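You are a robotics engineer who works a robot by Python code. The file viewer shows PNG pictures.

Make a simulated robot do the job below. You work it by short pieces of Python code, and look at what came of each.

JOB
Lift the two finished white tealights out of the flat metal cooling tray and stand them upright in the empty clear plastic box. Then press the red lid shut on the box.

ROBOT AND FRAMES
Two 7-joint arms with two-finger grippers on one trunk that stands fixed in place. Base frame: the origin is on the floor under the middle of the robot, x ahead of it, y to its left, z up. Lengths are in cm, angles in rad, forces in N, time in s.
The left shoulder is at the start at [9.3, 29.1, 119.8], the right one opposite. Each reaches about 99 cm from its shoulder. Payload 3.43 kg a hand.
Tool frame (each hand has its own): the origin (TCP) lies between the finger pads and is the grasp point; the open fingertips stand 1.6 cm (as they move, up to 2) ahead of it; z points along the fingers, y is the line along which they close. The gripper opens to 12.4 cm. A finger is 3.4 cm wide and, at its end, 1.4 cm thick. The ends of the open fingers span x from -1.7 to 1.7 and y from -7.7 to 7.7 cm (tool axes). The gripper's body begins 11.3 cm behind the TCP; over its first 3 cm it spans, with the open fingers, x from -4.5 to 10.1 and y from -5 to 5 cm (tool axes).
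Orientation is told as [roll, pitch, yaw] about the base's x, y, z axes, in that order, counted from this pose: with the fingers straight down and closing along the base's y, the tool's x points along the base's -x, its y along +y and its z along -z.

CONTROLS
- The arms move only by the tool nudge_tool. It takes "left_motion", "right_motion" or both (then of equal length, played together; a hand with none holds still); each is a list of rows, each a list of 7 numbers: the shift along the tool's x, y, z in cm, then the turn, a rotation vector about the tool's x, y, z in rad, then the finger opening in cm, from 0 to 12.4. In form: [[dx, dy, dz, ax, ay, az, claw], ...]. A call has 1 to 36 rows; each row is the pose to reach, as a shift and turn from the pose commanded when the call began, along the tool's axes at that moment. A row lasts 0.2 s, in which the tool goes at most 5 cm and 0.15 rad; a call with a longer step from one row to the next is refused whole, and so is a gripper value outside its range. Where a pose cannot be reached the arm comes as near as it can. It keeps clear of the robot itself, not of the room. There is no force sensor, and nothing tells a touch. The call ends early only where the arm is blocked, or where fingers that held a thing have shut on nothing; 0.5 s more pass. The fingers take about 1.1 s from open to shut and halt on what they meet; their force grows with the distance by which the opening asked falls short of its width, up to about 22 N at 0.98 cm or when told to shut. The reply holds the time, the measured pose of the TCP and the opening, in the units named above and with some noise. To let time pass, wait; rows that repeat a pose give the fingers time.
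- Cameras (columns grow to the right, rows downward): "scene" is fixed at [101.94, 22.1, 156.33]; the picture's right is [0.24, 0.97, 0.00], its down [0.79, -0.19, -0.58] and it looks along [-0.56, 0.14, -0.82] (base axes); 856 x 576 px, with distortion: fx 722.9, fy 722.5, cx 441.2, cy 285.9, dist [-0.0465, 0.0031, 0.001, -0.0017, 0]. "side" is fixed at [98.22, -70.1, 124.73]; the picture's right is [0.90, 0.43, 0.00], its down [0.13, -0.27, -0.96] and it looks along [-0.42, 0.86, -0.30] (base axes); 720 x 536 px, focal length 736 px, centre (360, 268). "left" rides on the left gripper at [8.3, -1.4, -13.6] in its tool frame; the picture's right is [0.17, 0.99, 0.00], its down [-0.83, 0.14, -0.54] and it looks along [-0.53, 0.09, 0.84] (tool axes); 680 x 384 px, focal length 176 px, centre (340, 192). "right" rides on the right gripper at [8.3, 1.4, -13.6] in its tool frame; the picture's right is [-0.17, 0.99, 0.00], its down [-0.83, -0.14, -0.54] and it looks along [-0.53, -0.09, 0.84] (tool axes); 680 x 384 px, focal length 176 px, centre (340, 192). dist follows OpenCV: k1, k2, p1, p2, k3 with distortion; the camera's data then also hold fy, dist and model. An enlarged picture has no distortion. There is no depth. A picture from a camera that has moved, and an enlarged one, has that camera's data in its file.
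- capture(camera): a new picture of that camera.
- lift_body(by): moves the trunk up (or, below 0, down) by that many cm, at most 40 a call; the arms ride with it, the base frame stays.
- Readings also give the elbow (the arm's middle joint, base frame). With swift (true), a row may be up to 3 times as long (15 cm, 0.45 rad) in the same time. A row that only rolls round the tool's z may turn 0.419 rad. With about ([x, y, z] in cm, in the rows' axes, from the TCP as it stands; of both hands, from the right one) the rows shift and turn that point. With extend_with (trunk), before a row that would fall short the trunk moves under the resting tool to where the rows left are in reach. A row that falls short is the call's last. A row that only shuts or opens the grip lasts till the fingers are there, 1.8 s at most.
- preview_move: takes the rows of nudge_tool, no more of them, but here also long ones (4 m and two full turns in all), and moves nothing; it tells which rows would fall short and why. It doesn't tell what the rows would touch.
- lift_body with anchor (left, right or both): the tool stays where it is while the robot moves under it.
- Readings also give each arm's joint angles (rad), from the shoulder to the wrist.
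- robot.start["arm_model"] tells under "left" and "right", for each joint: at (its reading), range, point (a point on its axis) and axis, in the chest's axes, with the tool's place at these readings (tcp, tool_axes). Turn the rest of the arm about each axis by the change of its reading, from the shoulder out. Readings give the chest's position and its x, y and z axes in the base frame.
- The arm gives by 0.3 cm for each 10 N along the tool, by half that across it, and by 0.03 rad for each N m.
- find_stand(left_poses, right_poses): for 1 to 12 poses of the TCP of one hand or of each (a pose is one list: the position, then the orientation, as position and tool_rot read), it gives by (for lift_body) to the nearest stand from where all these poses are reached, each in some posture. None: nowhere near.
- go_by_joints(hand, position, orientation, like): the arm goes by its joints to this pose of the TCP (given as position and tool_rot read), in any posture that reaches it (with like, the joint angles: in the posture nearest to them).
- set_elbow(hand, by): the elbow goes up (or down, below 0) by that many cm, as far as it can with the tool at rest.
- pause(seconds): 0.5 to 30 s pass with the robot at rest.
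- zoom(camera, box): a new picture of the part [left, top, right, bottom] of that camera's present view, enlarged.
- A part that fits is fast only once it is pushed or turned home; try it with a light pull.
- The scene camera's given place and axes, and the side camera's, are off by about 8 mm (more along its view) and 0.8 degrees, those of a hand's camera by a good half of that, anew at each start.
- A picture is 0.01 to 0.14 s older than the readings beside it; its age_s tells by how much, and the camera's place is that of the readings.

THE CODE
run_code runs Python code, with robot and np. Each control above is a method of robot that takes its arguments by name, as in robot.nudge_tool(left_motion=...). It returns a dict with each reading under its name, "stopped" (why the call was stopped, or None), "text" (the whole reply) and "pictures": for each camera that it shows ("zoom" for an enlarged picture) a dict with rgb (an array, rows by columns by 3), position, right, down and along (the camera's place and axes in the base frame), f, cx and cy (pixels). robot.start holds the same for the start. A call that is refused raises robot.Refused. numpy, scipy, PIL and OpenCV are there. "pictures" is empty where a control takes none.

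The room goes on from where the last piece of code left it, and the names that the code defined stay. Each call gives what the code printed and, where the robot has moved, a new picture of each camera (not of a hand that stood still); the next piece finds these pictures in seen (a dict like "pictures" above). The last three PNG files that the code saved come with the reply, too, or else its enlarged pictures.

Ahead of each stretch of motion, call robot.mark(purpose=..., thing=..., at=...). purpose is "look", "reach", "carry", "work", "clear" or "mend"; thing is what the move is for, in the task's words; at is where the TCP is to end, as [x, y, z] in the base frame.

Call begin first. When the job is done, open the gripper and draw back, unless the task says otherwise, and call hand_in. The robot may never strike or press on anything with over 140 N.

Request:
begin()

```text
The code runs in /workdir/runs/start0.
time_s: 0.0
left_position: [45.56, 54.02, 108.66]
left_tool_rot: [-0.001, 0.001, 0.0]
left_finger_gap: 12.41
left_joint angles: [0.387, 2.229, 0.255, 1.901, -1.344, 0.607, 2.124]
left_elbow: [17.2, 59.13, 142.83]
right_position: [35.05, 5.87, 107.8]
right_tool_rot: [0.0, 0.001, 0.0]
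right_finger_gap: 12.42
right_joint angles: [2.704, -0.101, -1.405, 1.92, -1.459, 0.546, -2.615]
right_elbow: [41.4, -22.07, 140.09]
trunk travel left (down, up): [-35.1, 24.0]
chest position: [7.73, -0.01, 120.87]
chest axes: [[0.8355, -0.0002, -0.5495], [0.0002, 1.0, 0.0], [0.5495, -0.0001, 0.8355]]
at 0 s; pictures: scene, right, left, side
```

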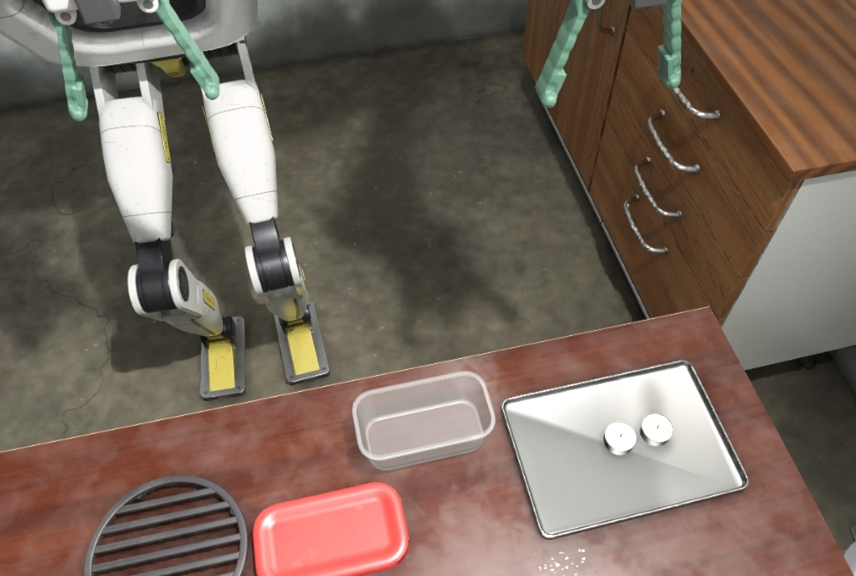

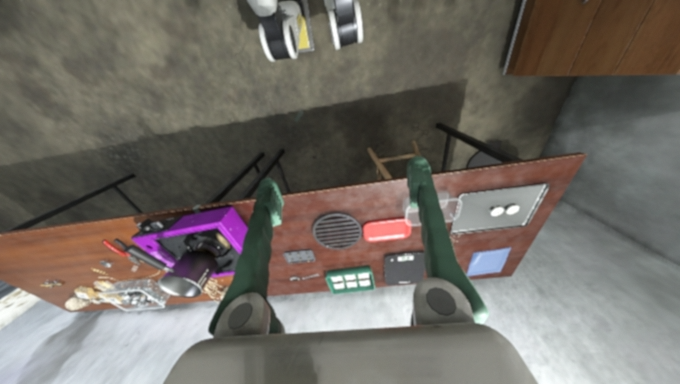

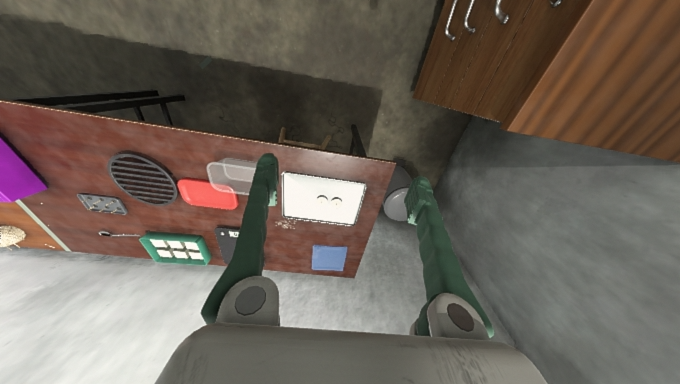

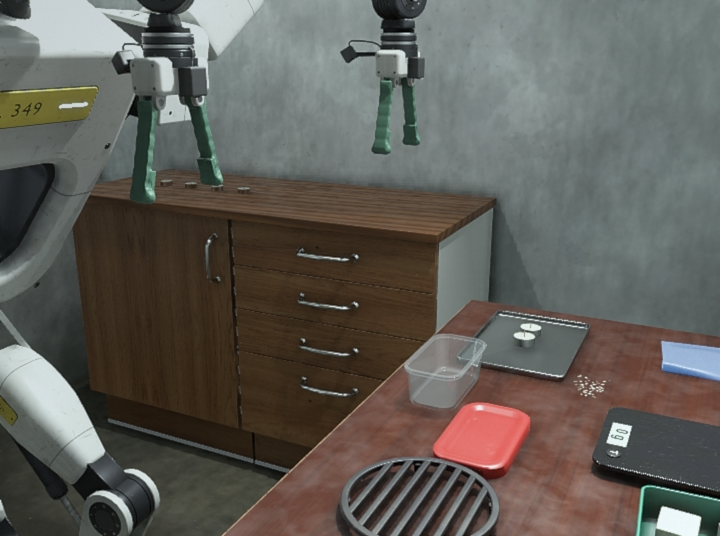

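```python
from PIL import Image
import cv2
print(robot.start.keys())
for k,v in robot.start['pictures'].items():
    print(k,{a:(b if a!='rgb' else b.shape) for a,b in v.items()})
print(robot.start['arm_model'])
Z={}
def zm(name,cam,box):
    r=robot.zoom(camera=cam,box=box)
    p=r['pictures']['zoom']; Z[name]=p
    Image.fromarray(p['rgb']).save(name+'.png')
    print(name,{a:(b if a!='rgb' else b.shape) for a,b in p.items()})
    return p
zm('sc_box','scene',[335,350,515,490])
zm('sc_lid','scene',[240,455,420,576])
zm('sc_tea','scene',[570,385,710,485])
```

```text
dict_keys(['stopped', 'text', 'time_s', 'left_position', 'left_tool_rot', 'left_finger_gap', 'left_joint angles', 'left_elbow', 'right_position', 'right_tool_rot', 'right_finger_gap', 'right_joint angles', 'right_elbow', 'trunk travel left (down, up)', 'chest position', 'chest axes', 'pictures', 'arm_model'])
scene {'position': array([101.94,  22.1 , 156.33]), 'right': array([0.237 , 0.9715, 0.    ]), 'down': array([ 0.7919, -0.1932, -0.5792]), 'along': array([-0.5627,  0.1373, -0.8152]), 'f': 722.9, 'cx': 441.2, 'cy': 285.9, 'fy': 722.5, 'dist': array([-0.0465,  0.0031,  0.001 , -0.0017,  0.    ]), 'model': 'radial', 'age_s': 0.026, 'rgb': (576, 856, 3)}
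right {'position': array([ 26.73,   7.13, 121.28]), 'right': array([ 1.657e-01,  9.861e-01, -8.000e-04]), 'down': array([ 0.8304, -0.1391,  0.5395]), 'along': array([ 0.532 , -0.0901, -0.8419]), 'f': 176.1, 'cx': 340.0, 'cy': 192.0, 'age_s': 0.027, 'rgb': (384, 680, 3)}
left {'position': array([ 37.18,  52.73, 122.16]), 'right': array([-1.659e-01,  9.861e-01, -2.000e-04]), 'down': array([0.8295, 0.1396, 0.5409]), 'along': array([ 0.5333,  0.0896, -0.8411]), 'f': 176.1, 'cx': 340.0, 'cy': 192.0, 'age_s': 0.021, 'rgb': (384, 680, 3)}
side {'position': array([ 98.22, -70.1 , 124.73]), 'right': array([0.9005, 0.4349, 0.    ]), 'down': array([ 0.1284, -0.2659, -0.9554]), 'along': array([-0.4155,  0.8603, -0.2953]), 'f': 736.3, 'cx': 360.0, 'cy': 268.0, 'age_s': 0.051, 'rgb': (536, 720, 3)}
{'left': {'at': [0.38816, 2.22879, 0.25569, 1.90119, -1.34338, 0.60772, 2.12441], 'range': [[-1.15192, 2.96706], [-0.40143, 2.56563], [-2.56563, 2.56563], [0.03491, 2.51327], [-1.46608, 1.46608], [-2.00713, 2.00713], [-3.00197, 3.00197]], 'point': [[2.0, 21.6, 0.0], [2.0, 29.1, 0.0], [-0.67, 38.23, 6.53], [-4.28, 59.05, 23.55], [19.26, 50.21, 35.14], [24.9, 54.11, 30.95], [27.92, 54.11, 26.36]], 'axis': [[0.0, -1.0, 0.0], [0.9256, 0.0, 0.3785], [0.2315, -0.7912, -0.5661], [0.5238, 0.5917, -0.6128], [-0.047, -0.6982, -0.7144], [-0.7106, 0.526, -0.4673], [-0.5495, 0.0, 0.8355]], 'slides': [False, False, False, False, False, False, False], 'tcp': [38.36, 54.11, 10.49], 'tool_axes': [[-0.8355, 0.0002, -0.5495], [0.0002, 1.0, 0.0002], [0.5495, 0.0, -0.8355]]}, 'right': {'at': [2.70421, -0.10053, -1.40482, 1.92021, -1.45997, 0.54716, -2.61381], 'range': [[-1.15192, 2.96706], [-0.40143, 2.56563], [-2.56563, 2.56563], [0.03491, 2.51327], [-1.46608, 1.46608], [-2.00713, 2.00713], [-3.00197, 3.00197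]], 'point': [[2.0, -21.61, 0.0], [2.0, -29.1, 0.0], [6.86, -27.94, 10.4], [17.6, -22.08, 34.62], [9.74, 3.7, 28.32], [16.53, 5.8, 24.58], [19.55, 5.8, 19.99]], 'axis': [[0.0, -1.0, 0.0], [0.9059, 0.0, -0.4235], [0.4214, 0.1004, 0.9013], [-0.8864, -0.1645, 0.4327], [0.3303, 0.4303, 0.8401], [-0.4204, 0.8639, -0.2772], [0.5499, -0.0004, -0.8352]], 'slides': [False, False, False, False, False, False, False], 'tcp': [30.0, 5.79, 4.12], 'tool_axes': [[-0.8352, 0.0, -0.5499], [0.0002, 1.0, -0.0003], [0.5499, -0.0004, -0.8352]]}}
sc_box {'position': array([101.94,  22.1 , 156.33]), 'right': array([0.237 , 0.9715, 0.    ]), 'down': array([ 0.7919, -0.1932, -0.5792]), 'along': array([-0.5627,  0.1373, -0.8152]), 'f': 2951.0, 'cx': 493.8, 'cy': -261.8, 'age_s': 0.026, 'rgb': (575, 856, 3)}
sc_lid {'position': array([101.94,  22.1 , 156.33]), 'right': array([0.237 , 0.9715, 0.    ]), 'down': array([ 0.7919, -0.1932, -0.5792]), 'along': array([-0.5627,  0.1373, -0.8152]), 'f': 3369.3, 'cx': 949.8, 'cy': -789.9, 'age_s': 0.026, 'rgb': (575, 856, 3)}
sc_tea {'position': array([101.94,  22.1 , 156.33]), 'right': array([0.237 , 0.9715, 0.    ]), 'down': array([ 0.7919, -0.1932, -0.5792]), 'along': array([-0.5627,  0.1373, -0.8152]), 'f': 4083.1, 'cx': -705.2, 'cy': -561.6, 'age_s': 0.026, 'rgb': (575, 856, 3)}
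at 0 s; pictures: sc_box.png, sc_lid.png, sc_tea.png
```

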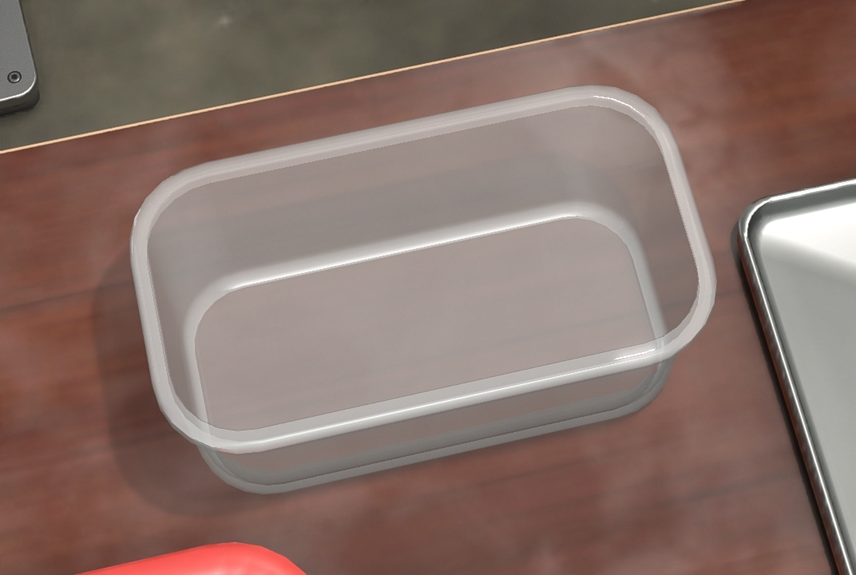

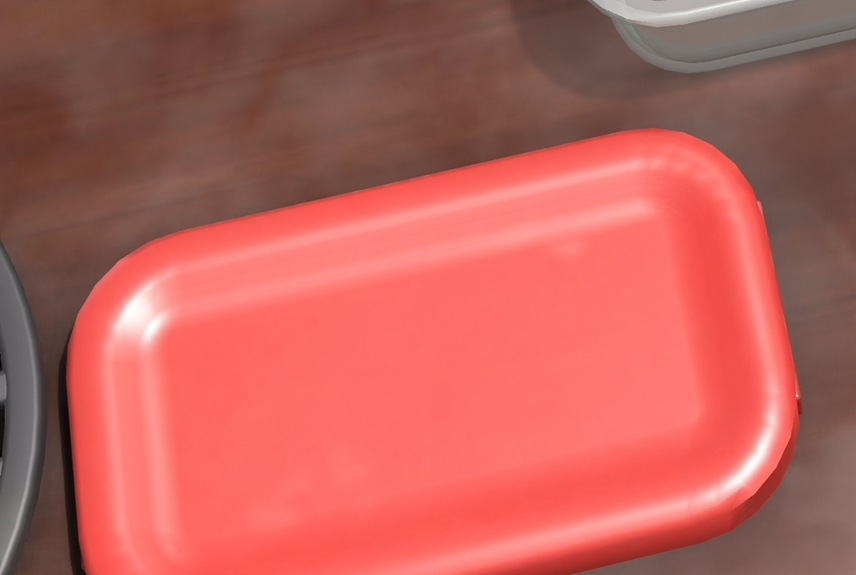

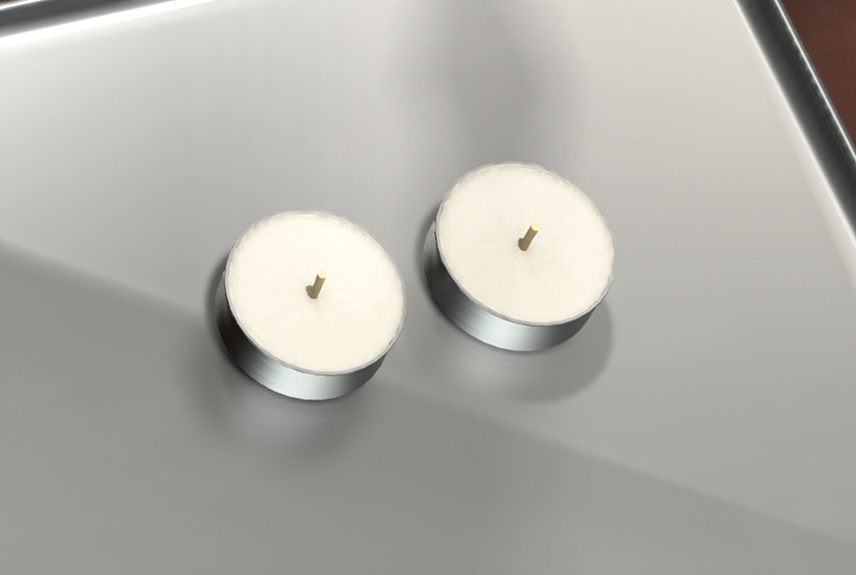

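```python
zm('sd_box','side',[385,322,510,417])
zm('sd_lid','side',[420,393,545,488])
zm('sd_tea','side',[470,298,595,393])
```

```text
sd_box {'position': array([ 98.22, -70.1 , 124.73]), 'right': array([0.9005, 0.4349, 0.    ]), 'down': array([ 0.1284, -0.2659, -0.9554]), 'along': array([-0.4155,  0.8603, -0.2953]), 'f': 4154.4, 'cx': -133.7, 'cy': -304.7, 'age_s': 0.051, 'rgb': (536, 720, 3)}
sd_lid {'position': array([ 98.22, -70.1 , 124.73]), 'right': array([0.9005, 0.4349, 0.    ]), 'down': array([ 0.1284, -0.2659, -0.9554]), 'along': array([-0.4155,  0.8603, -0.2953]), 'f': 4154.4, 'cx': -331.2, 'cy': -705.3, 'age_s': 0.051, 'rgb': (536, 720, 3)}
sd_tea {'position': array([ 98.22, -70.1 , 124.73]), 'right': array([0.9005, 0.4349, 0.    ]), 'down': array([ 0.1284, -0.2659, -0.9554]), 'along': array([-0.4155,  0.8603, -0.2953]), 'f': 4154.4, 'cx': -613.3, 'cy': -169.3, 'age_s': 0.051, 'rgb': (536, 720, 3)}
at 0 s; pictures: sd_box.png, sd_lid.png, sd_tea.png
```

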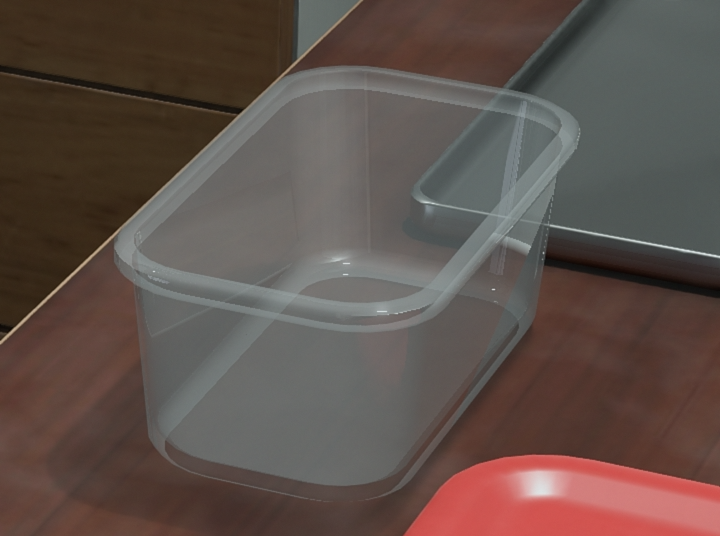

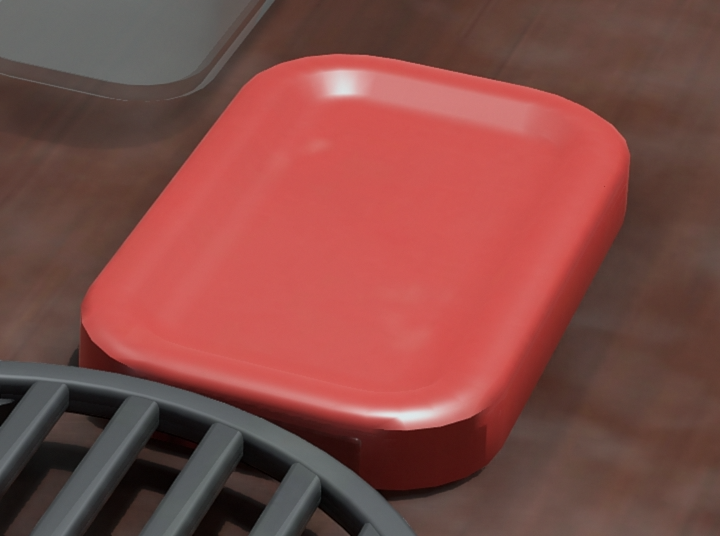

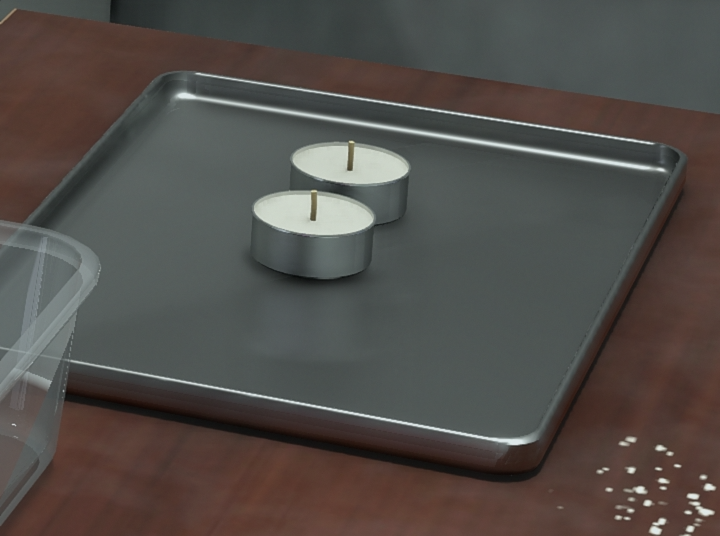

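```python
zm('l_tea','left',[270,160,380,235])
zm('l_box','left',[170,145,280,220])
zm('r_box','right',[355,180,470,255])
```

```text
l_tea {'position': array([ 37.18,  52.73, 122.16]), 'right': array([-1.659e-01,  9.861e-01, -2.000e-04]), 'down': array([0.8295, 0.1396, 0.5409]), 'along': array([ 0.5333,  0.0896, -0.8411]), 'f': 901.5, 'cx': 416.8, 'cy': 163.8, 'age_s': 0.021, 'rgb': (384, 680, 3)}
l_box {'position': array([ 37.18,  52.73, 122.16]), 'right': array([-1.659e-01,  9.861e-01, -2.000e-04]), 'down': array([0.8295, 0.1396, 0.5409]), 'along': array([ 0.5333,  0.0896, -0.8411]), 'f': 901.5, 'cx': 928.8, 'cy': 240.6, 'age_s': 0.021, 'rgb': (384, 680, 3)}
r_box {'position': array([ 26.73,   7.13, 121.28]), 'right': array([ 1.657e-01,  9.861e-01, -8.000e-04]), 'down': array([ 0.8304, -0.1391,  0.5395]), 'along': array([ 0.532 , -0.0901, -0.8419]), 'f': 901.5, 'cx': -31.2, 'cy': 61.4, 'age_s': 0.027, 'rgb': (384, 680, 3)}
at 0 s; pictures: l_tea.png, l_box.png, r_box.png
```

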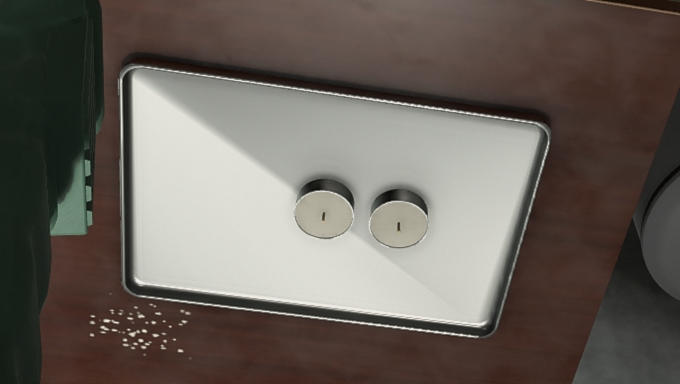

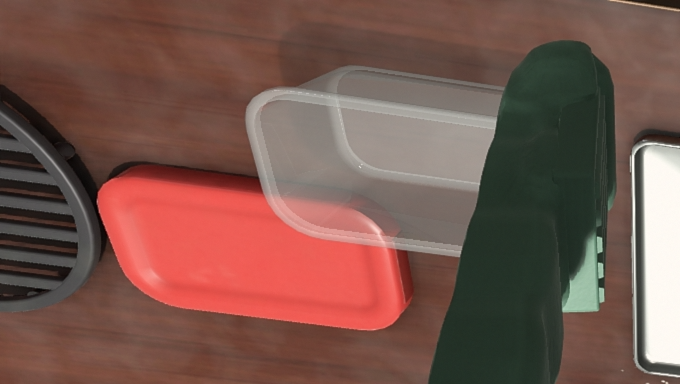

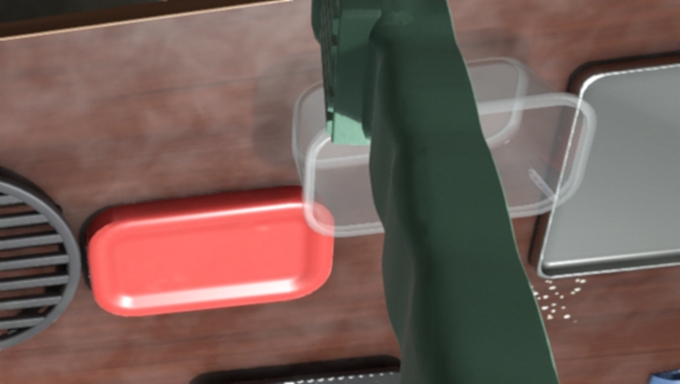

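```python
def ray(p,u,v):
    if 'dist' in p:
        K=np.array([[p['f'],0,p['cx']],[0,p['fy'],p['cy']],[0,0,1]])
        x,y=cv2.undistortPoints(np.array([[[u,v]]],float),K,np.array(p['dist']))[0,0]
    else:
        x=(u-p['cx'])/p['f']; y=(v-p['cy'])/p['f']
    d=np.array(p['along'])+x*np.array(p['right'])+y*np.array(p['down'])
    return np.array(p['position'],float),d/np.linalg.norm(d)
def tri(obs):
    A=np.zeros((3,3));b=np.zeros(3);R=[]
    for p,u,v in obs:
        o,d=ray(Z[p] if isinstance(p,str) else p,u,v);M=np.eye(3)-np.outer(d,d);A+=M;b+=M@o;R.append((o,M))
    X=np.linalg.solve(A,b)
    return X.round(2),[round(float(np.linalg.norm(M@(X-o))),2) for o,M in R]
def onz(p,u,v,z):
    o,d=ray(Z[p] if isinstance(p,str) else p,u,v);return o+d*(z-o[2])/d[2]
def proj(p,X):
    p=Z[p] if isinstance(p,str) else p
    d=np.atleast_2d(X)-p['position'];z=d@p['along']
    x=d@p['right']/z;y=d@p['down']/z
    if 'dist' in p:
        k1,k2,p1,p2,k3=p['dist'];r2=x*x+y*y;s=1+k1*r2+k2*r2**2
        x,y=x*s+2*p1*x*y+p2*(r2+2*x*x),y*s+p1*(r2+2*y*y)+2*p2*x*y
    return np.c_[p['cx']+p['f']*x,p['cy']+p.get('fy',p['f'])*y]
pts={'t1base':[('sc_tea',314,296),('sd_tea',313,221),('l_tea',323.5,213)],
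't1top':[('sc_tea',322,274),('sd_tea',313,191),('l_tea',323,220)],
't2base':[('sc_tea',525,249),('sd_tea',350,170),('l_tea',399,223)],
't2top':[('sc_tea',534,227),('sd_tea',351,141),('l_tea',399,231)]}
for k,o in pts.items():
    print(k,tri(o),tri(o[:2]),tri(o[1:]),tri([o[0],o[2]]))
S=robot.start['pictures']
print('table corner',tri([(S['scene'],709,307),('sd_tea',16,10),(S['left'],394,162),(S['right'],585,153)]))
```

```text
t1base (array([72.09, 52.13, 74.23]), [0.38, 0.43, 0.39]) (array([72.05, 51.82, 74.28]), [0.34, 0.34]) (array([71.88, 52.32, 74.39]), [0.32, 0.32]) (array([72.38, 52.18, 74.03]), [0.28, 0.28])
t1top (array([71.99, 52.16, 75.19]), [0.41, 0.41, 0.37]) (array([71.98, 51.81, 75.28]), [0.34, 0.34]) (array([71.77, 52.37, 75.36]), [0.29, 0.29]) (array([72.28, 52.22, 74.93]), [0.28, 0.28])
t2base (array([72.1 , 57.08, 74.17]), [0.44, 0.44, 0.43]) (array([72.08, 56.68, 74.25]), [0.36, 0.36]) (array([71.88, 57.29, 74.34]), [0.33, 0.33]) (array([72.4 , 57.15, 73.93]), [0.34, 0.34])
t2top (array([72.03, 57.08, 75.15]), [0.45, 0.41, 0.43]) (array([72.04, 56.64, 75.27]), [0.34, 0.34]) (array([71.82, 57.31, 75.33]), [0.31, 0.31]) (array([72.32, 57.15, 74.9 ]), [0.35, 0.35])
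table corner (array([55.75, 72.54, 72.35]), [0.68, 0.19, 0.36, 0.78])
at 0 s; pictures: none, as the robot has not moved
```

```python
zm('sc_cr','scene',[500,490,630,576])
zm('sd_cr','side',[530,340,650,430])
zm('l_cr','left',[250,205,340,255])
```

```text
sc_cr {'position': array([101.94,  22.1 , 156.33]), 'right': array([0.237 , 0.9715, 0.    ]), 'down': array([ 0.7919, -0.1932, -0.5792]), 'along': array([-0.5627,  0.1373, -0.8152]), 'f': 4684.5, 'cx': -383.0, 'cy': -1326.7, 'age_s': 0.026, 'rgb': (575, 856, 3)}
sd_cr {'position': array([ 98.22, -70.1 , 124.73]), 'right': array([0.9005, 0.4349, 0.    ]), 'down': array([ 0.1284, -0.2659, -0.9554]), 'along': array([-0.4155,  0.8603, -0.2953]), 'f': 4385.2, 'cx': -1009.8, 'cy': -428.8, 'age_s': 0.051, 'rgb': (536, 720, 3)}
l_cr {'position': array([ 37.18,  52.73, 122.16]), 'right': array([-1.659e-01,  9.861e-01, -2.000e-04]), 'down': array([0.8295, 0.1396, 0.5409]), 'along': array([ 0.5333,  0.0896, -0.8411]), 'f': 1330.3, 'cx': 680.0, 'cy': -95.1, 'age_s': 0.021, 'rgb': (384, 680, 3)}
at 0 s; pictures: sc_cr.png, sd_cr.png, l_cr.png
```

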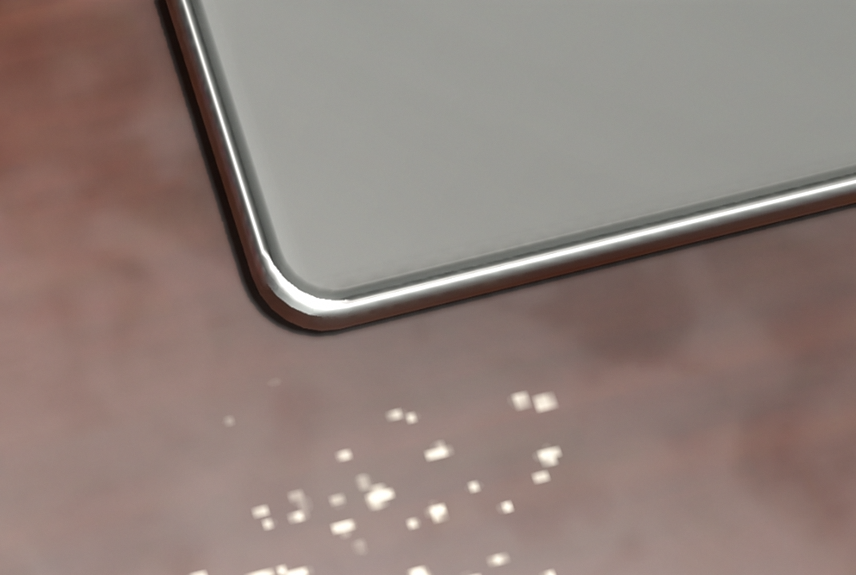

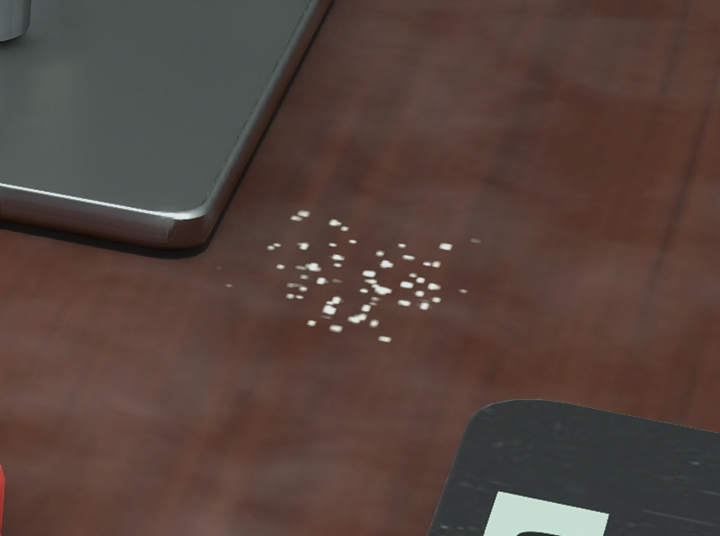

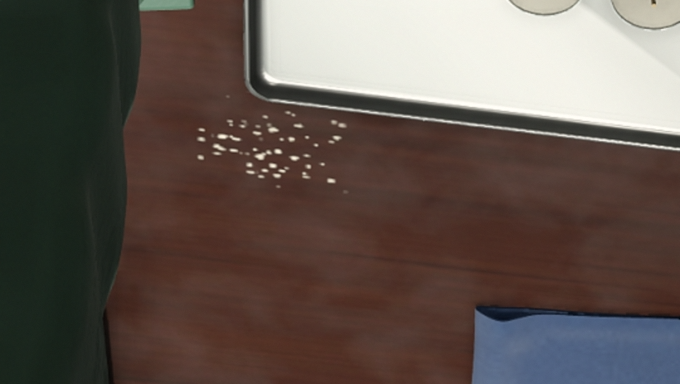

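```python
zm('sd_lf','side',[310,20,490,160])
zm('sd_rf','side',[90,80,265,210])
zm('sc_lf','scene',[520,0,700,120])
```

```text
sd_lf {'position': array([ 98.22, -70.1 , 124.73]), 'right': array([0.9005, 0.4349, 0.    ]), 'down': array([ 0.1284, -0.2659, -0.9554]), 'along': array([-0.4155,  0.8603, -0.2953]), 'f': 2819.1, 'cx': 206.9, 'cy': 949.5, 'age_s': 0.051, 'rgb': (536, 720, 3)}
sd_rf {'position': array([ 98.22, -70.1 , 124.73]), 'right': array([0.9005, 0.4349, 0.    ]), 'down': array([ 0.1284, -0.2659, -0.9554]), 'along': array([-0.4155,  0.8603, -0.2953]), 'f': 3029.4, 'cx': 1110.9, 'cy': 774.1, 'age_s': 0.051, 'rgb': (536, 720, 3)}
sc_lf {'position': array([101.94,  22.1 , 156.33]), 'right': array([0.237 , 0.9715, 0.    ]), 'down': array([ 0.7919, -0.1932, -0.5792]), 'along': array([-0.5627,  0.1373, -0.8152]), 'f': 3348.6, 'cx': -365.3, 'cy': 1346.7, 'age_s': 0.026, 'rgb': (575, 856, 3)}
at 0 s; pictures: sd_lf.png, sd_rf.png, sc_lf.png
```

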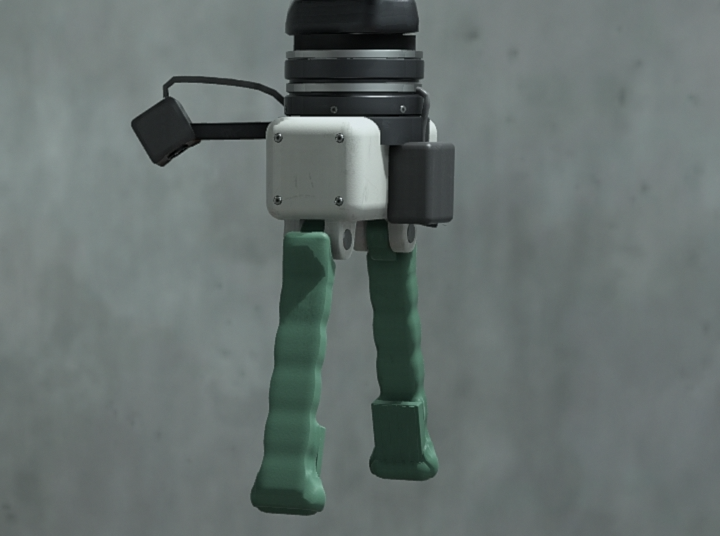

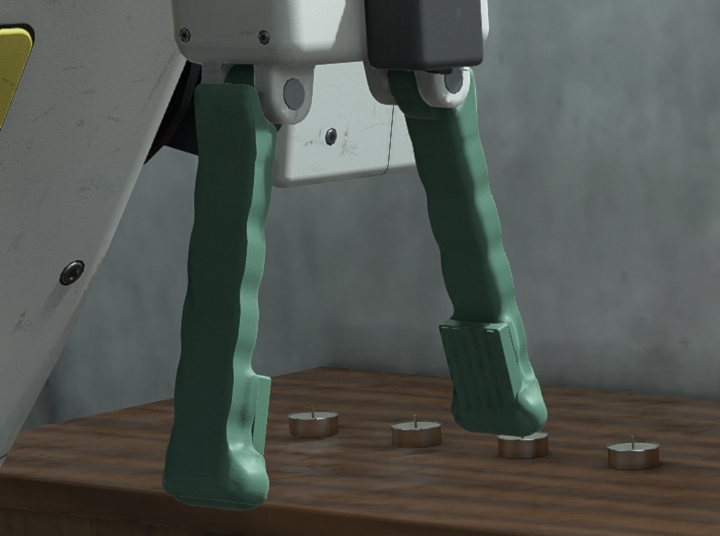

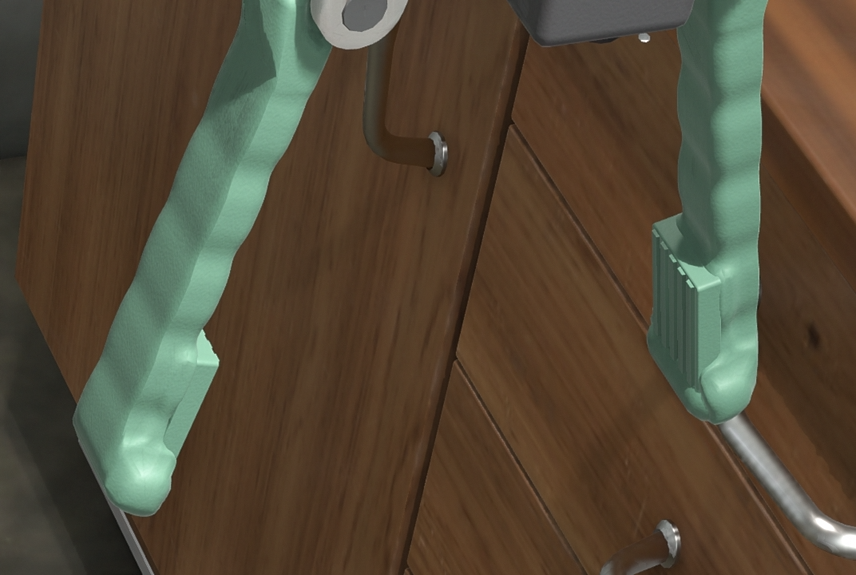

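```python
np.set_printoptions(suppress=True,precision=3,linewidth=150)
pts.update({'c1':[('sc_cr',544,402),('sd_cr',303,213),('l_cr',342,125)],
'c2':[('sc_cr',520,401),('sd_cr',295,217),('l_cr',334,123)],
'c3':[('sc_cr',549,456),('sd_cr',335,223),('l_cr',336,138)],
'c4':[('sc_cr',229,421),('sd_cr',229,285),('l_cr',227,97)],
'c5':[('sc_cr',438,451),('sd_cr',303,246),('l_cr',299,125)],
'c6':[('sc_cr',379,496),('sd_cr',313,267),('l_cr',273,130)]})
for k,o in pts.items(): print(k,tri(o))
# box rim corners (roughly) 
for z in (78.5,79,79.5,80):
    print(z)
    print(' sc',[onz('sc_box',u,v,z)[:2].round(1) for u,v in [(220,160),(560,88),(132,260),(150,365),(680,160),(712,265),(290,450),(640,365)]])
    print(' sd',[onz('sd_box',u,v,z)[:2].round(1) for u,v in [(130,222),(265,92),(170,280),(330,313),(400,70),(520,92),(450,295),(570,150)]])
for z in (73.5,74,74.5):
    print(z)
    print(' sc',[onz('sc_lid',u,v,z)[:2].round(1) for u,v in [(200,228),(600,136),(68,400),(80,550),(765,230),(795,380),(600,560),(720,520)]])
    print(' sd',[onz('sd_lid',u,v,z)[:2].round(1) for u,v in [(100,277),(235,97),(150,380),(350,425),(390,58),(540,90),(500,400),(625,175)]])
# finger geometry in scene (x plane of near face)
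for nm,(u,v),x in [('pivot L',(367,5),45.56+1.5),('pad top R',(699,290),45.56+1.2),('pad bot R',(699,385),45.56+1.2),('tip R',(722,400),45.56+1.3),('pad top L',(218,362),45.56+1.2),('pad bot L',(177,455),45.56+1.2),('tip L',(138,488),45.56+1.3)]:
    o,d=ray(Z['sc_lf'],u,v);print(nm,o+d*(x-o[0])/d[0]-np.array([45.56,54.02,108.66]))
```

```text
t1base (array([72.09, 52.13, 74.23]), [0.38, 0.43, 0.39])
t1top (array([71.99, 52.16, 75.19]), [0.41, 0.41, 0.37])
t2base (array([72.1 , 57.08, 74.17]), [0.44, 0.44, 0.43])
t2top (array([72.03, 57.08, 75.15]), [0.45, 0.41, 0.43])
c1 (array([83.54, 43.36, 72.9 ]), [0.4, 0.47, 0.45])
c2 (array([83.42, 42.96, 72.93]), [0.41, 0.5, 0.47])
c3 (array([84.42, 43.11, 72.91]), [0.38, 0.47, 0.44])
c4 (array([82.58, 37.88, 72.99]), [0.35, 0.47, 0.4])
c5 (array([83.89, 41.29, 72.9 ]), [0.38, 0.47, 0.44])
c6 (array([84.37, 40.04, 72.95]), [0.38, 0.48, 0.45])
78.5
 sc [array([61.1, 23.8]), array([61.1, 34.1]), array([63.6, 20.7]), array([66.9, 20.7]), array([64.3, 36.9]), array([67.7, 36.9]), array([70.3, 24. ]), array([70.2, 34.1])]
 sd [array([60.2, 24.7]), array([60.3, 34.7]), array([62.5, 21.8]), array([66.9, 21.8]), array([63.3, 38. ]), array([66.9, 37.9]), array([69.4, 24.1]), array([69.4, 34.5])]
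79
 sc [array([61.3, 23.8]), array([61.4, 34. ]), array([63.9, 20.8]), array([67.1, 20.7]), array([64.5, 36.8]), array([67.9, 36.8]), array([70.5, 24. ]), array([70.4, 34. ])]
 sd [array([60.7, 23.7]), array([60.7, 33.6]), array([62.9, 20.8]), array([67.3, 20.8]), array([63.7, 36.9]), array([67.3, 36.8]), array([69.7, 23.1]), array([69.8, 33.4])]
79.5
 sc [array([61.6, 23.8]), array([61.6, 33.9]), array([64.1, 20.8]), array([67.4, 20.7]), array([64.8, 36.7]), array([68.2, 36.7]), array([70.7, 24. ]), array([70.6, 33.9])]
 sd [array([61.1, 22.7]), array([61.1, 32.5]), array([63.3, 19.8]), array([67.6, 19.8]), array([64. , 35.7]), array([67.6, 35.6]), array([70. , 22.1]), array([70.1, 32.3])]
80
 sc [array([61.9, 23.8]), array([61.9, 33.9]), array([64.4, 20.8]), array([67.6, 20.7]), array([65. , 36.6]), array([68.4, 36.6]), array([70.9, 24. ]), array([70.8, 33.8])]
 sd [array([61.5, 21.7]), array([61.6, 31.3]), array([63.7, 18.9]), array([68. , 18.8]), array([64.4, 34.5]), array([68. , 34.4]), array([70.3, 21.1]), array([70.4, 31.1])]
73.5
 sc [array([70.5, 10.6]), array([70.5, 20.7]), array([73.9,  7.1]), array([77.5,  7. ]), array([73.8, 24.2]), array([77.6, 24.2]), array([80.6, 18.9]), array([80.4, 21.8])]
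 sd [array([69.6, 12.7]), array([69.6, 22.6]), array([72.1,  9. ]), array([76.7,  9.2]), array([72.6, 26.4]), array([76.6, 26.4]), array([79.5, 11.6]), array([79.6, 22.9])]
74
 sc [array([70.7, 10.7]), array([70.7, 20.7]), array([74.1,  7.1]), array([77.6,  7.1]), array([74. , 24.2]), array([77.7, 24.2]), array([80.7, 18.9]), array([80.5, 21.8])]
 sd [array([69.8, 11.9]), array([69.9, 21.7]), array([72.4,  8.2]), array([76.9,  8.4]), array([72.8, 25.5]), array([76.8, 25.4]), array([79.6, 10.8]), array([79.8, 22. ])]
74.5
 sc [array([70.9, 10.8]), array([70.9, 20.7]), array([74.3,  7.2]), array([77.8,  7.2]), array([74.2, 24.2]), array([77.9, 24.2]), array([80.8, 18.9]), array([80.6, 21.8])]
 sd [array([70.1, 11.1]), array([70.2, 20.8]), array([72.6,  7.4]), array([77.1,  7.6]), array([73.1, 24.5]), array([77. , 24.5]), array([79.8, 10. ]), array([80. , 21.1])]
pivot L [ 1.5   -3.613  9.028]
pad top R [1.2   6.029 0.337]
pad bot R [ 1.2    6.799 -2.419]
tip R [ 1.3    7.461 -2.894]
pad top L [ 1.2   -5.34   0.494]
pad bot L [ 1.2   -5.945 -1.939]
tip L [ 1.3   -6.81  -2.621]
at 0 s; pictures: none, as the robot has not moved
```

```python
zm('sc_rf','scene',[45,0,235,125])
zm('l_fa','left',[215,145,335,215])
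zm('l_fb','left',[360,170,480,240])
from scipy.spatial.transform import Rotation as Rot
R0=np.diag([-1.,1,-1])
def Rof(rpy): return Rot.from_euler('xyz',rpy).as_matrix()@R0
print(robot.find_stand(left_poses=[[72,52,75,0,0,-1.57],[72,57,75,0,0,0],[65.6,26,75,0,0,0],[75.5,15.7,74.5,0,0,-1.57],[65.6,28.8,80,0,0,-1.57]])['text'])
print(robot.find_stand(left_poses=[[72,52,75,0,0,1.57],[72,57,75,0,0,0],[65.6,26,75,0,0,0],[75.5,15.7,74.5,0,0,1.57],[65.6,28.8,80,0,0,1.57]])['text'])
```

```text
sc_rf {'position': array([101.94,  22.1 , 156.33]), 'right': array([0.237, 0.972, 0.   ]), 'down': array([ 0.792, -0.193, -0.579]), 'along': array([-0.563,  0.137, -0.815]), 'f': 3147.2, 'cx': 1758.1, 'cy': 1276.2, 'age_s': 0.026, 'rgb': (575, 856, 3)}
l_fa {'position': array([ 37.18,  52.73, 122.16]), 'right': array([-0.166,  0.986, -0.   ]), 'down': array([0.83 , 0.14 , 0.541]), 'along': array([ 0.533,  0.09 , -0.841]), 'f': 965.8, 'cx': 696.6, 'cy': 257.8, 'age_s': 0.021, 'rgb': (384, 680, 3)}
l_fb {'position': array([ 37.18,  52.73, 122.16]), 'right': array([-0.166,  0.986, -0.   ]), 'down': array([0.83 , 0.14 , 0.541]), 'along': array([ 0.533,  0.09 , -0.841]), 'f': 965.8, 'cx': -98.9, 'cy': 120.7, 'age_s': 0.021, 'rgb': (384, 680, 3)}
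by: -20.0
by: -20.0
at 0 s; pictures: scene, side, sc_rf.png, l_fa.png, l_fb.png
```

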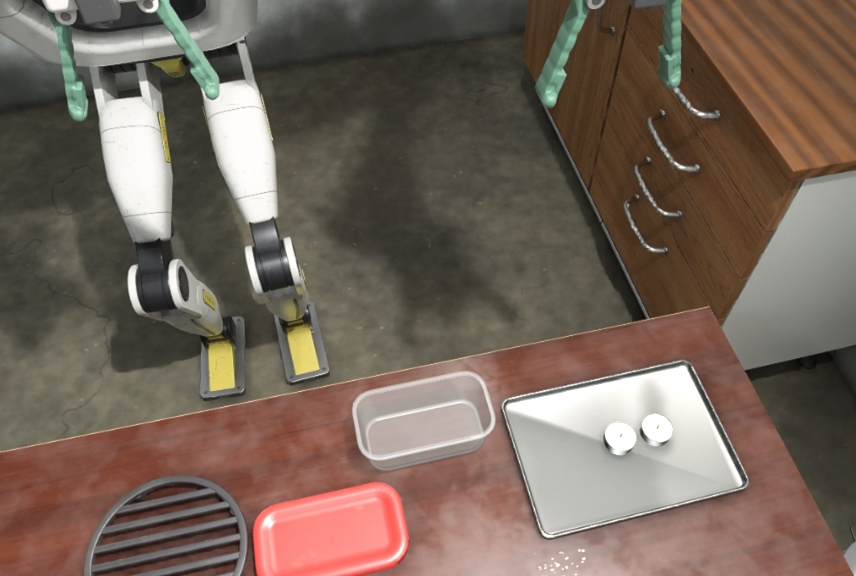

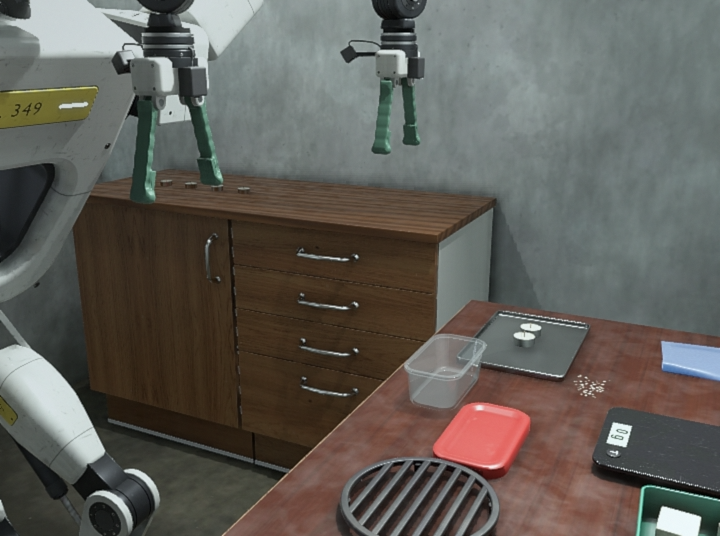

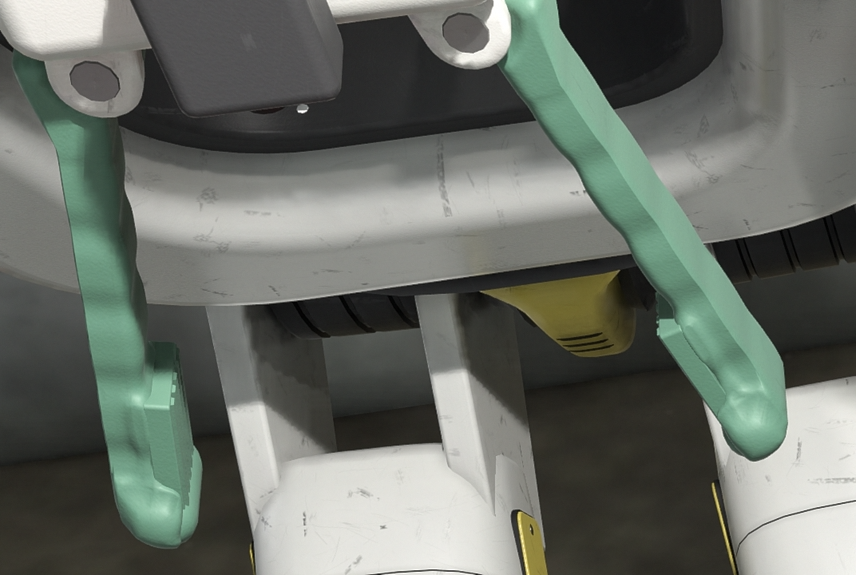

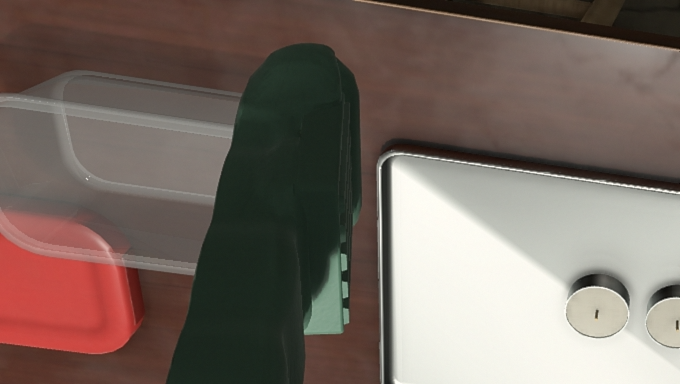

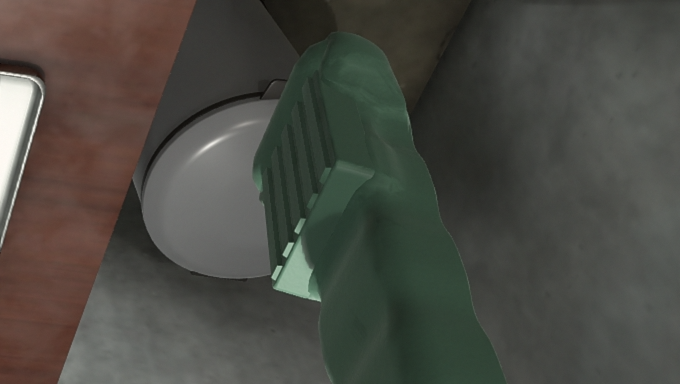

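```python
cmdP=np.array(robot.start['left_position'],float); cmdR=Rof([0,0,0])
def row(P,R,g,P0=None,Rr=None):
    P0=cmdP if P0 is None else P0; Rr=cmdR if Rr is None else Rr
    return [*(Rr.T@(np.array(P,float)-P0)),*Rot.from_matrix(Rr.T@R).as_rotvec(),g]
for nm,P,yaw in [('t1',[72,52,75],-1.57),('t1',[72,52,75],1.57),('t2',[72,57,75],0),('box',[65.6,26,75],0),('lid',[75.5,15.7,74.5],-1.57),('lid',[75.5,15.7,74.5],1.57),('onbox',[65.6,28.8,80],-1.57),('onbox',[65.6,28.8,80],1.57)]:
    r=robot.preview_move(left_motion=[[float(x) for x in row(P,Rof([0,0,yaw]),6)]])
    print(nm,yaw,r['text'],'|',robot.find_stand(left_poses=[[*P,0,0,yaw]])['text'])
```

```text
t1 -1.57 left hand would fall short: row 1 (row 1: joint 2 at its end (1 is at the shoulder); short by 2.9 cm and 0.105 rad; another posture of the arm reaches the last pose; with extend_with the robot looks for a place from which the rows are in reach) | by: -30.0
t1 1.57 left hand would fall short: row 1 (row 1: joint 1, 2, 7 at its end (1 is at the shoulder); short by 3.2 cm and 0.122 rad; another posture of the arm reaches the last pose; with extend_with the robot looks for a place from which the rows are in reach) | by: -30.0
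t2 0 left hand would fall short: row 1 (row 1: joint 2 at its end (1 is at the shoulder); short by 3.8 cm and 0.0 rad; another posture of the arm reaches the last pose; with extend_with the robot looks for a place from which the rows are in reach) | by: -30.0
box 0 left hand would fall short: row 1 (row 1: joint 1, 2, 5 at its end (1 is at the shoulder); short by 5.4 cm and 0.0 rad; another posture of the arm reaches the last pose; with extend_with the robot looks for a place from which the rows are in reach) | by: 0.0
lid -1.57 left hand would fall short: row 1 (row 1: joint 2, 5 at its end (1 is at the shoulder); short by 21.6 cm and 0.576 rad; another posture of the arm reaches the last pose; with extend_with the robot looks for a place from which the rows are in reach) | by: -30.0
lid 1.57 left hand would fall short: row 1 (row 1: joint 5, 7 at its end (1 is at the shoulder); short by 37.2 cm and 0.977 rad; another posture of the arm reaches the last pose; with extend_with the robot looks for a place from which the rows are in reach) | by: -30.0
onbox -1.57 left hand would fall short: row 1 (row 1: joint 2, 5 at its end (1 is at the shoulder); short by 1.9 cm and 0.07 rad; another posture of the arm reaches the last pose; with extend_with the robot looks for a place from which the rows are in reach) | by: 0.0
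onbox 1.57 left hand would fall short: row 1 (row 1: joint 5, 7 at its end (1 is at the shoulder); short by 25.7 cm and 0.925 rad; another posture of the arm reaches the last pose; with extend_with the robot looks for a place from which the rows are in reach) | by: 0.0
at 0 s; pictures: scene, side
```

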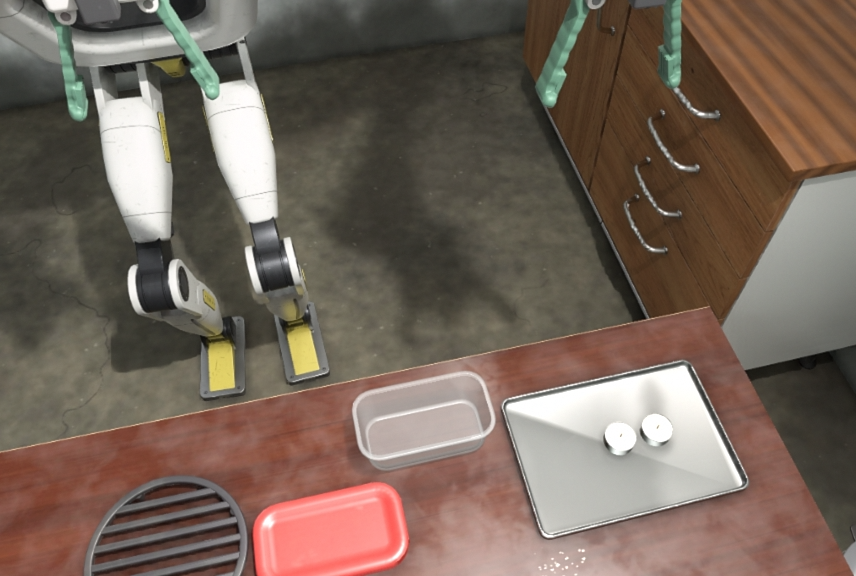

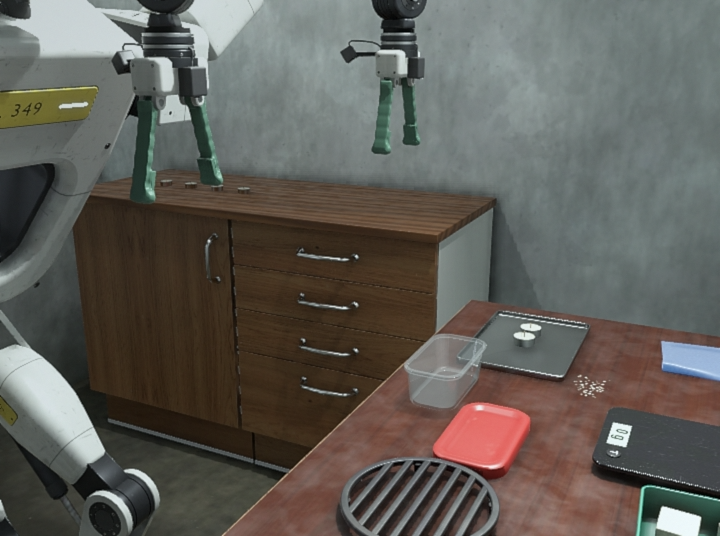

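```python
from scipy.optimize import least_squares, minimize
AM=robot.start['arm_model']
def fk(hand,q,cp,ca,full=False):
    m=AM[hand];R=np.eye(3);t=np.zeros(3);P=[]
    for i in range(7):
        a=np.array(m['axis'][i]);a=a/np.linalg.norm(a);p=np.array(m['point'][i])
        P.append(R@p+t)
        th=q[i]-m['at'][i];K=np.array([[0,-a[2],a[1]],[a[2],0,-a[0]],[-a[1],a[0],0]])
        Ri=np.eye(3)+np.sin(th)*K+(1-np.cos(th))*K@K
        t=R@(p-Ri@p)+t;R=R@Ri
    C=np.array(ca).T
    tcp=C@(R@np.array(m['tcp'])+t)+cp;Rt=C@R@np.array(m['tool_axes']).T
    if full: return tcp,Rt,[C@p+cp for p in P]
    return tcp,Rt
cp0=np.array(robot.start['chest position']);ca0=np.array(robot.start['chest axes'])
q0=np.array(robot.start['left_joint angles'])
print(fk('left',q0,cp0,ca0,True))
def ikm(hand,P,R,cp,ca,qi):
    rg=np.array(AM[hand]['range'])
    def eq(x):
        p,r=fk(hand,x[:7],cp,ca);E=R.T@r
        return np.r_[(p-P)/30,Rot.from_matrix(E).as_rotvec()]
    res=minimize(lambda x:-x[7],np.r_[qi,0],jac=lambda x:np.r_[np.zeros(7),-1],constraints=[{'type':'eq','fun':eq},{'type':'ineq','fun':lambda x:np.r_[x[:7]-rg[:,0]-x[7],rg[:,1]-x[:7]-x[7]]}],method='SLSQP',options={'maxiter':60})
    return res.x[:7],res.x[7],np.linalg.norm(eq(res.x))
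rng=np.random.default_rng(0)
rg=np.array(AM['left']['range'])
import time;t0=time.time()
for nm,P,yaw in [('t1',[72,52,75],-1.57),('t1',[72,52,75],1.57),('t2',[72,57,75],0),('box',[65.6,26,75],0),('lid',[75.5,15.7,74.5],-1.57),('lid',[75.5,15.7,74.5],1.57)]:
    sol=[]
    for k in range(12):
        q,m,e=ikm('left',np.array(P),Rof([0,0,yaw]),cp0,ca0,q0 if k==0 else rng.uniform(rg[:,0],rg[:,1]))
        if e<1e-3 and m>-0.15 and not any(np.abs(q-s[0]).max()<0.2 for s in sol): sol.append((q,m))
    print(nm,yaw)
    for q,m in sol: print('   ',q.round(2),round(m,2),fk('left',q,cp0,ca0,True)[2][3].round(0))
print(time.time()-t0)
```

```text
(array([ 45.525,  54.136, 108.504]), array([[-1.   ,  0.   , -0.002],
       [-0.   ,  1.   ,  0.001],
       [ 0.002,  0.001, -1.   ]]), [array([  9.405,  21.59 , 119.771]), array([  9.407,  29.09 , 119.771]), array([ 10.774,  38.218, 126.694]), array([ 17.135,  59.035, 142.893]), array([ 43.169,  50.203, 139.598]), array([ 45.563,  54.108, 132.995]), array([ 45.555,  54.115, 127.501])])
t1 -1.57
    [-0.99  2.68  0.63  0.66 -0.87  0.69  0.47] -0.12 [ 45.  44. 117.]
    [2.03 0.3  2.32 0.35 1.16 0.61 2.31] 0.25 [ 45.  43. 113.]
    [-1.29  2.7  -0.36 -0.05  1.12  1.04  2.31] -0.13 [ 41.  47. 107.]
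    [ 1.52  0.23  0.08  0.67  0.85 -1.66 -2.66] 0.34 [ 41.  38. 100.]
    [ 2.04  0.41 -2.24  0.38 -1.14  0.61  0.14] 0.32 [ 45.  42. 114.]
t1 1.57
    [ 1.6   0.21  0.13  0.54  1.03 -1.57  0.29] 0.44 [ 43.  38. 103.]
t2 0
    [-0.99  2.68  0.35  0.61 -0.57  0.88  2.22] -0.11 [ 44.  45. 117.]
box 0
    [-1.19  2.68  1.55  1.21 -1.4  -0.13  2.31] -0.12 [ 45.  43. 112.]
    [ 2.21  0.39 -2.15  1.32 -1.05  0.19  2.53] 0.42 [ 46.  41. 120.]
lid -1.57
    [ 2.04 -0.17 -2.5   0.37 -1.01  0.76  0.82] 0.07 [ 46.  21. 113.]
    [ 1.7  -0.07 -0.18  0.37 -1.01 -1.41 -0.42] 0.34 [ 45.  26. 106.]
lid 1.57
    [ 1.67 -0.07 -0.14  0.43 -0.98 -1.46  2.67] 0.33 [ 45.  26. 105.]
4.9332520961761475
at 0 s; pictures: none, as the robot has not moved
```

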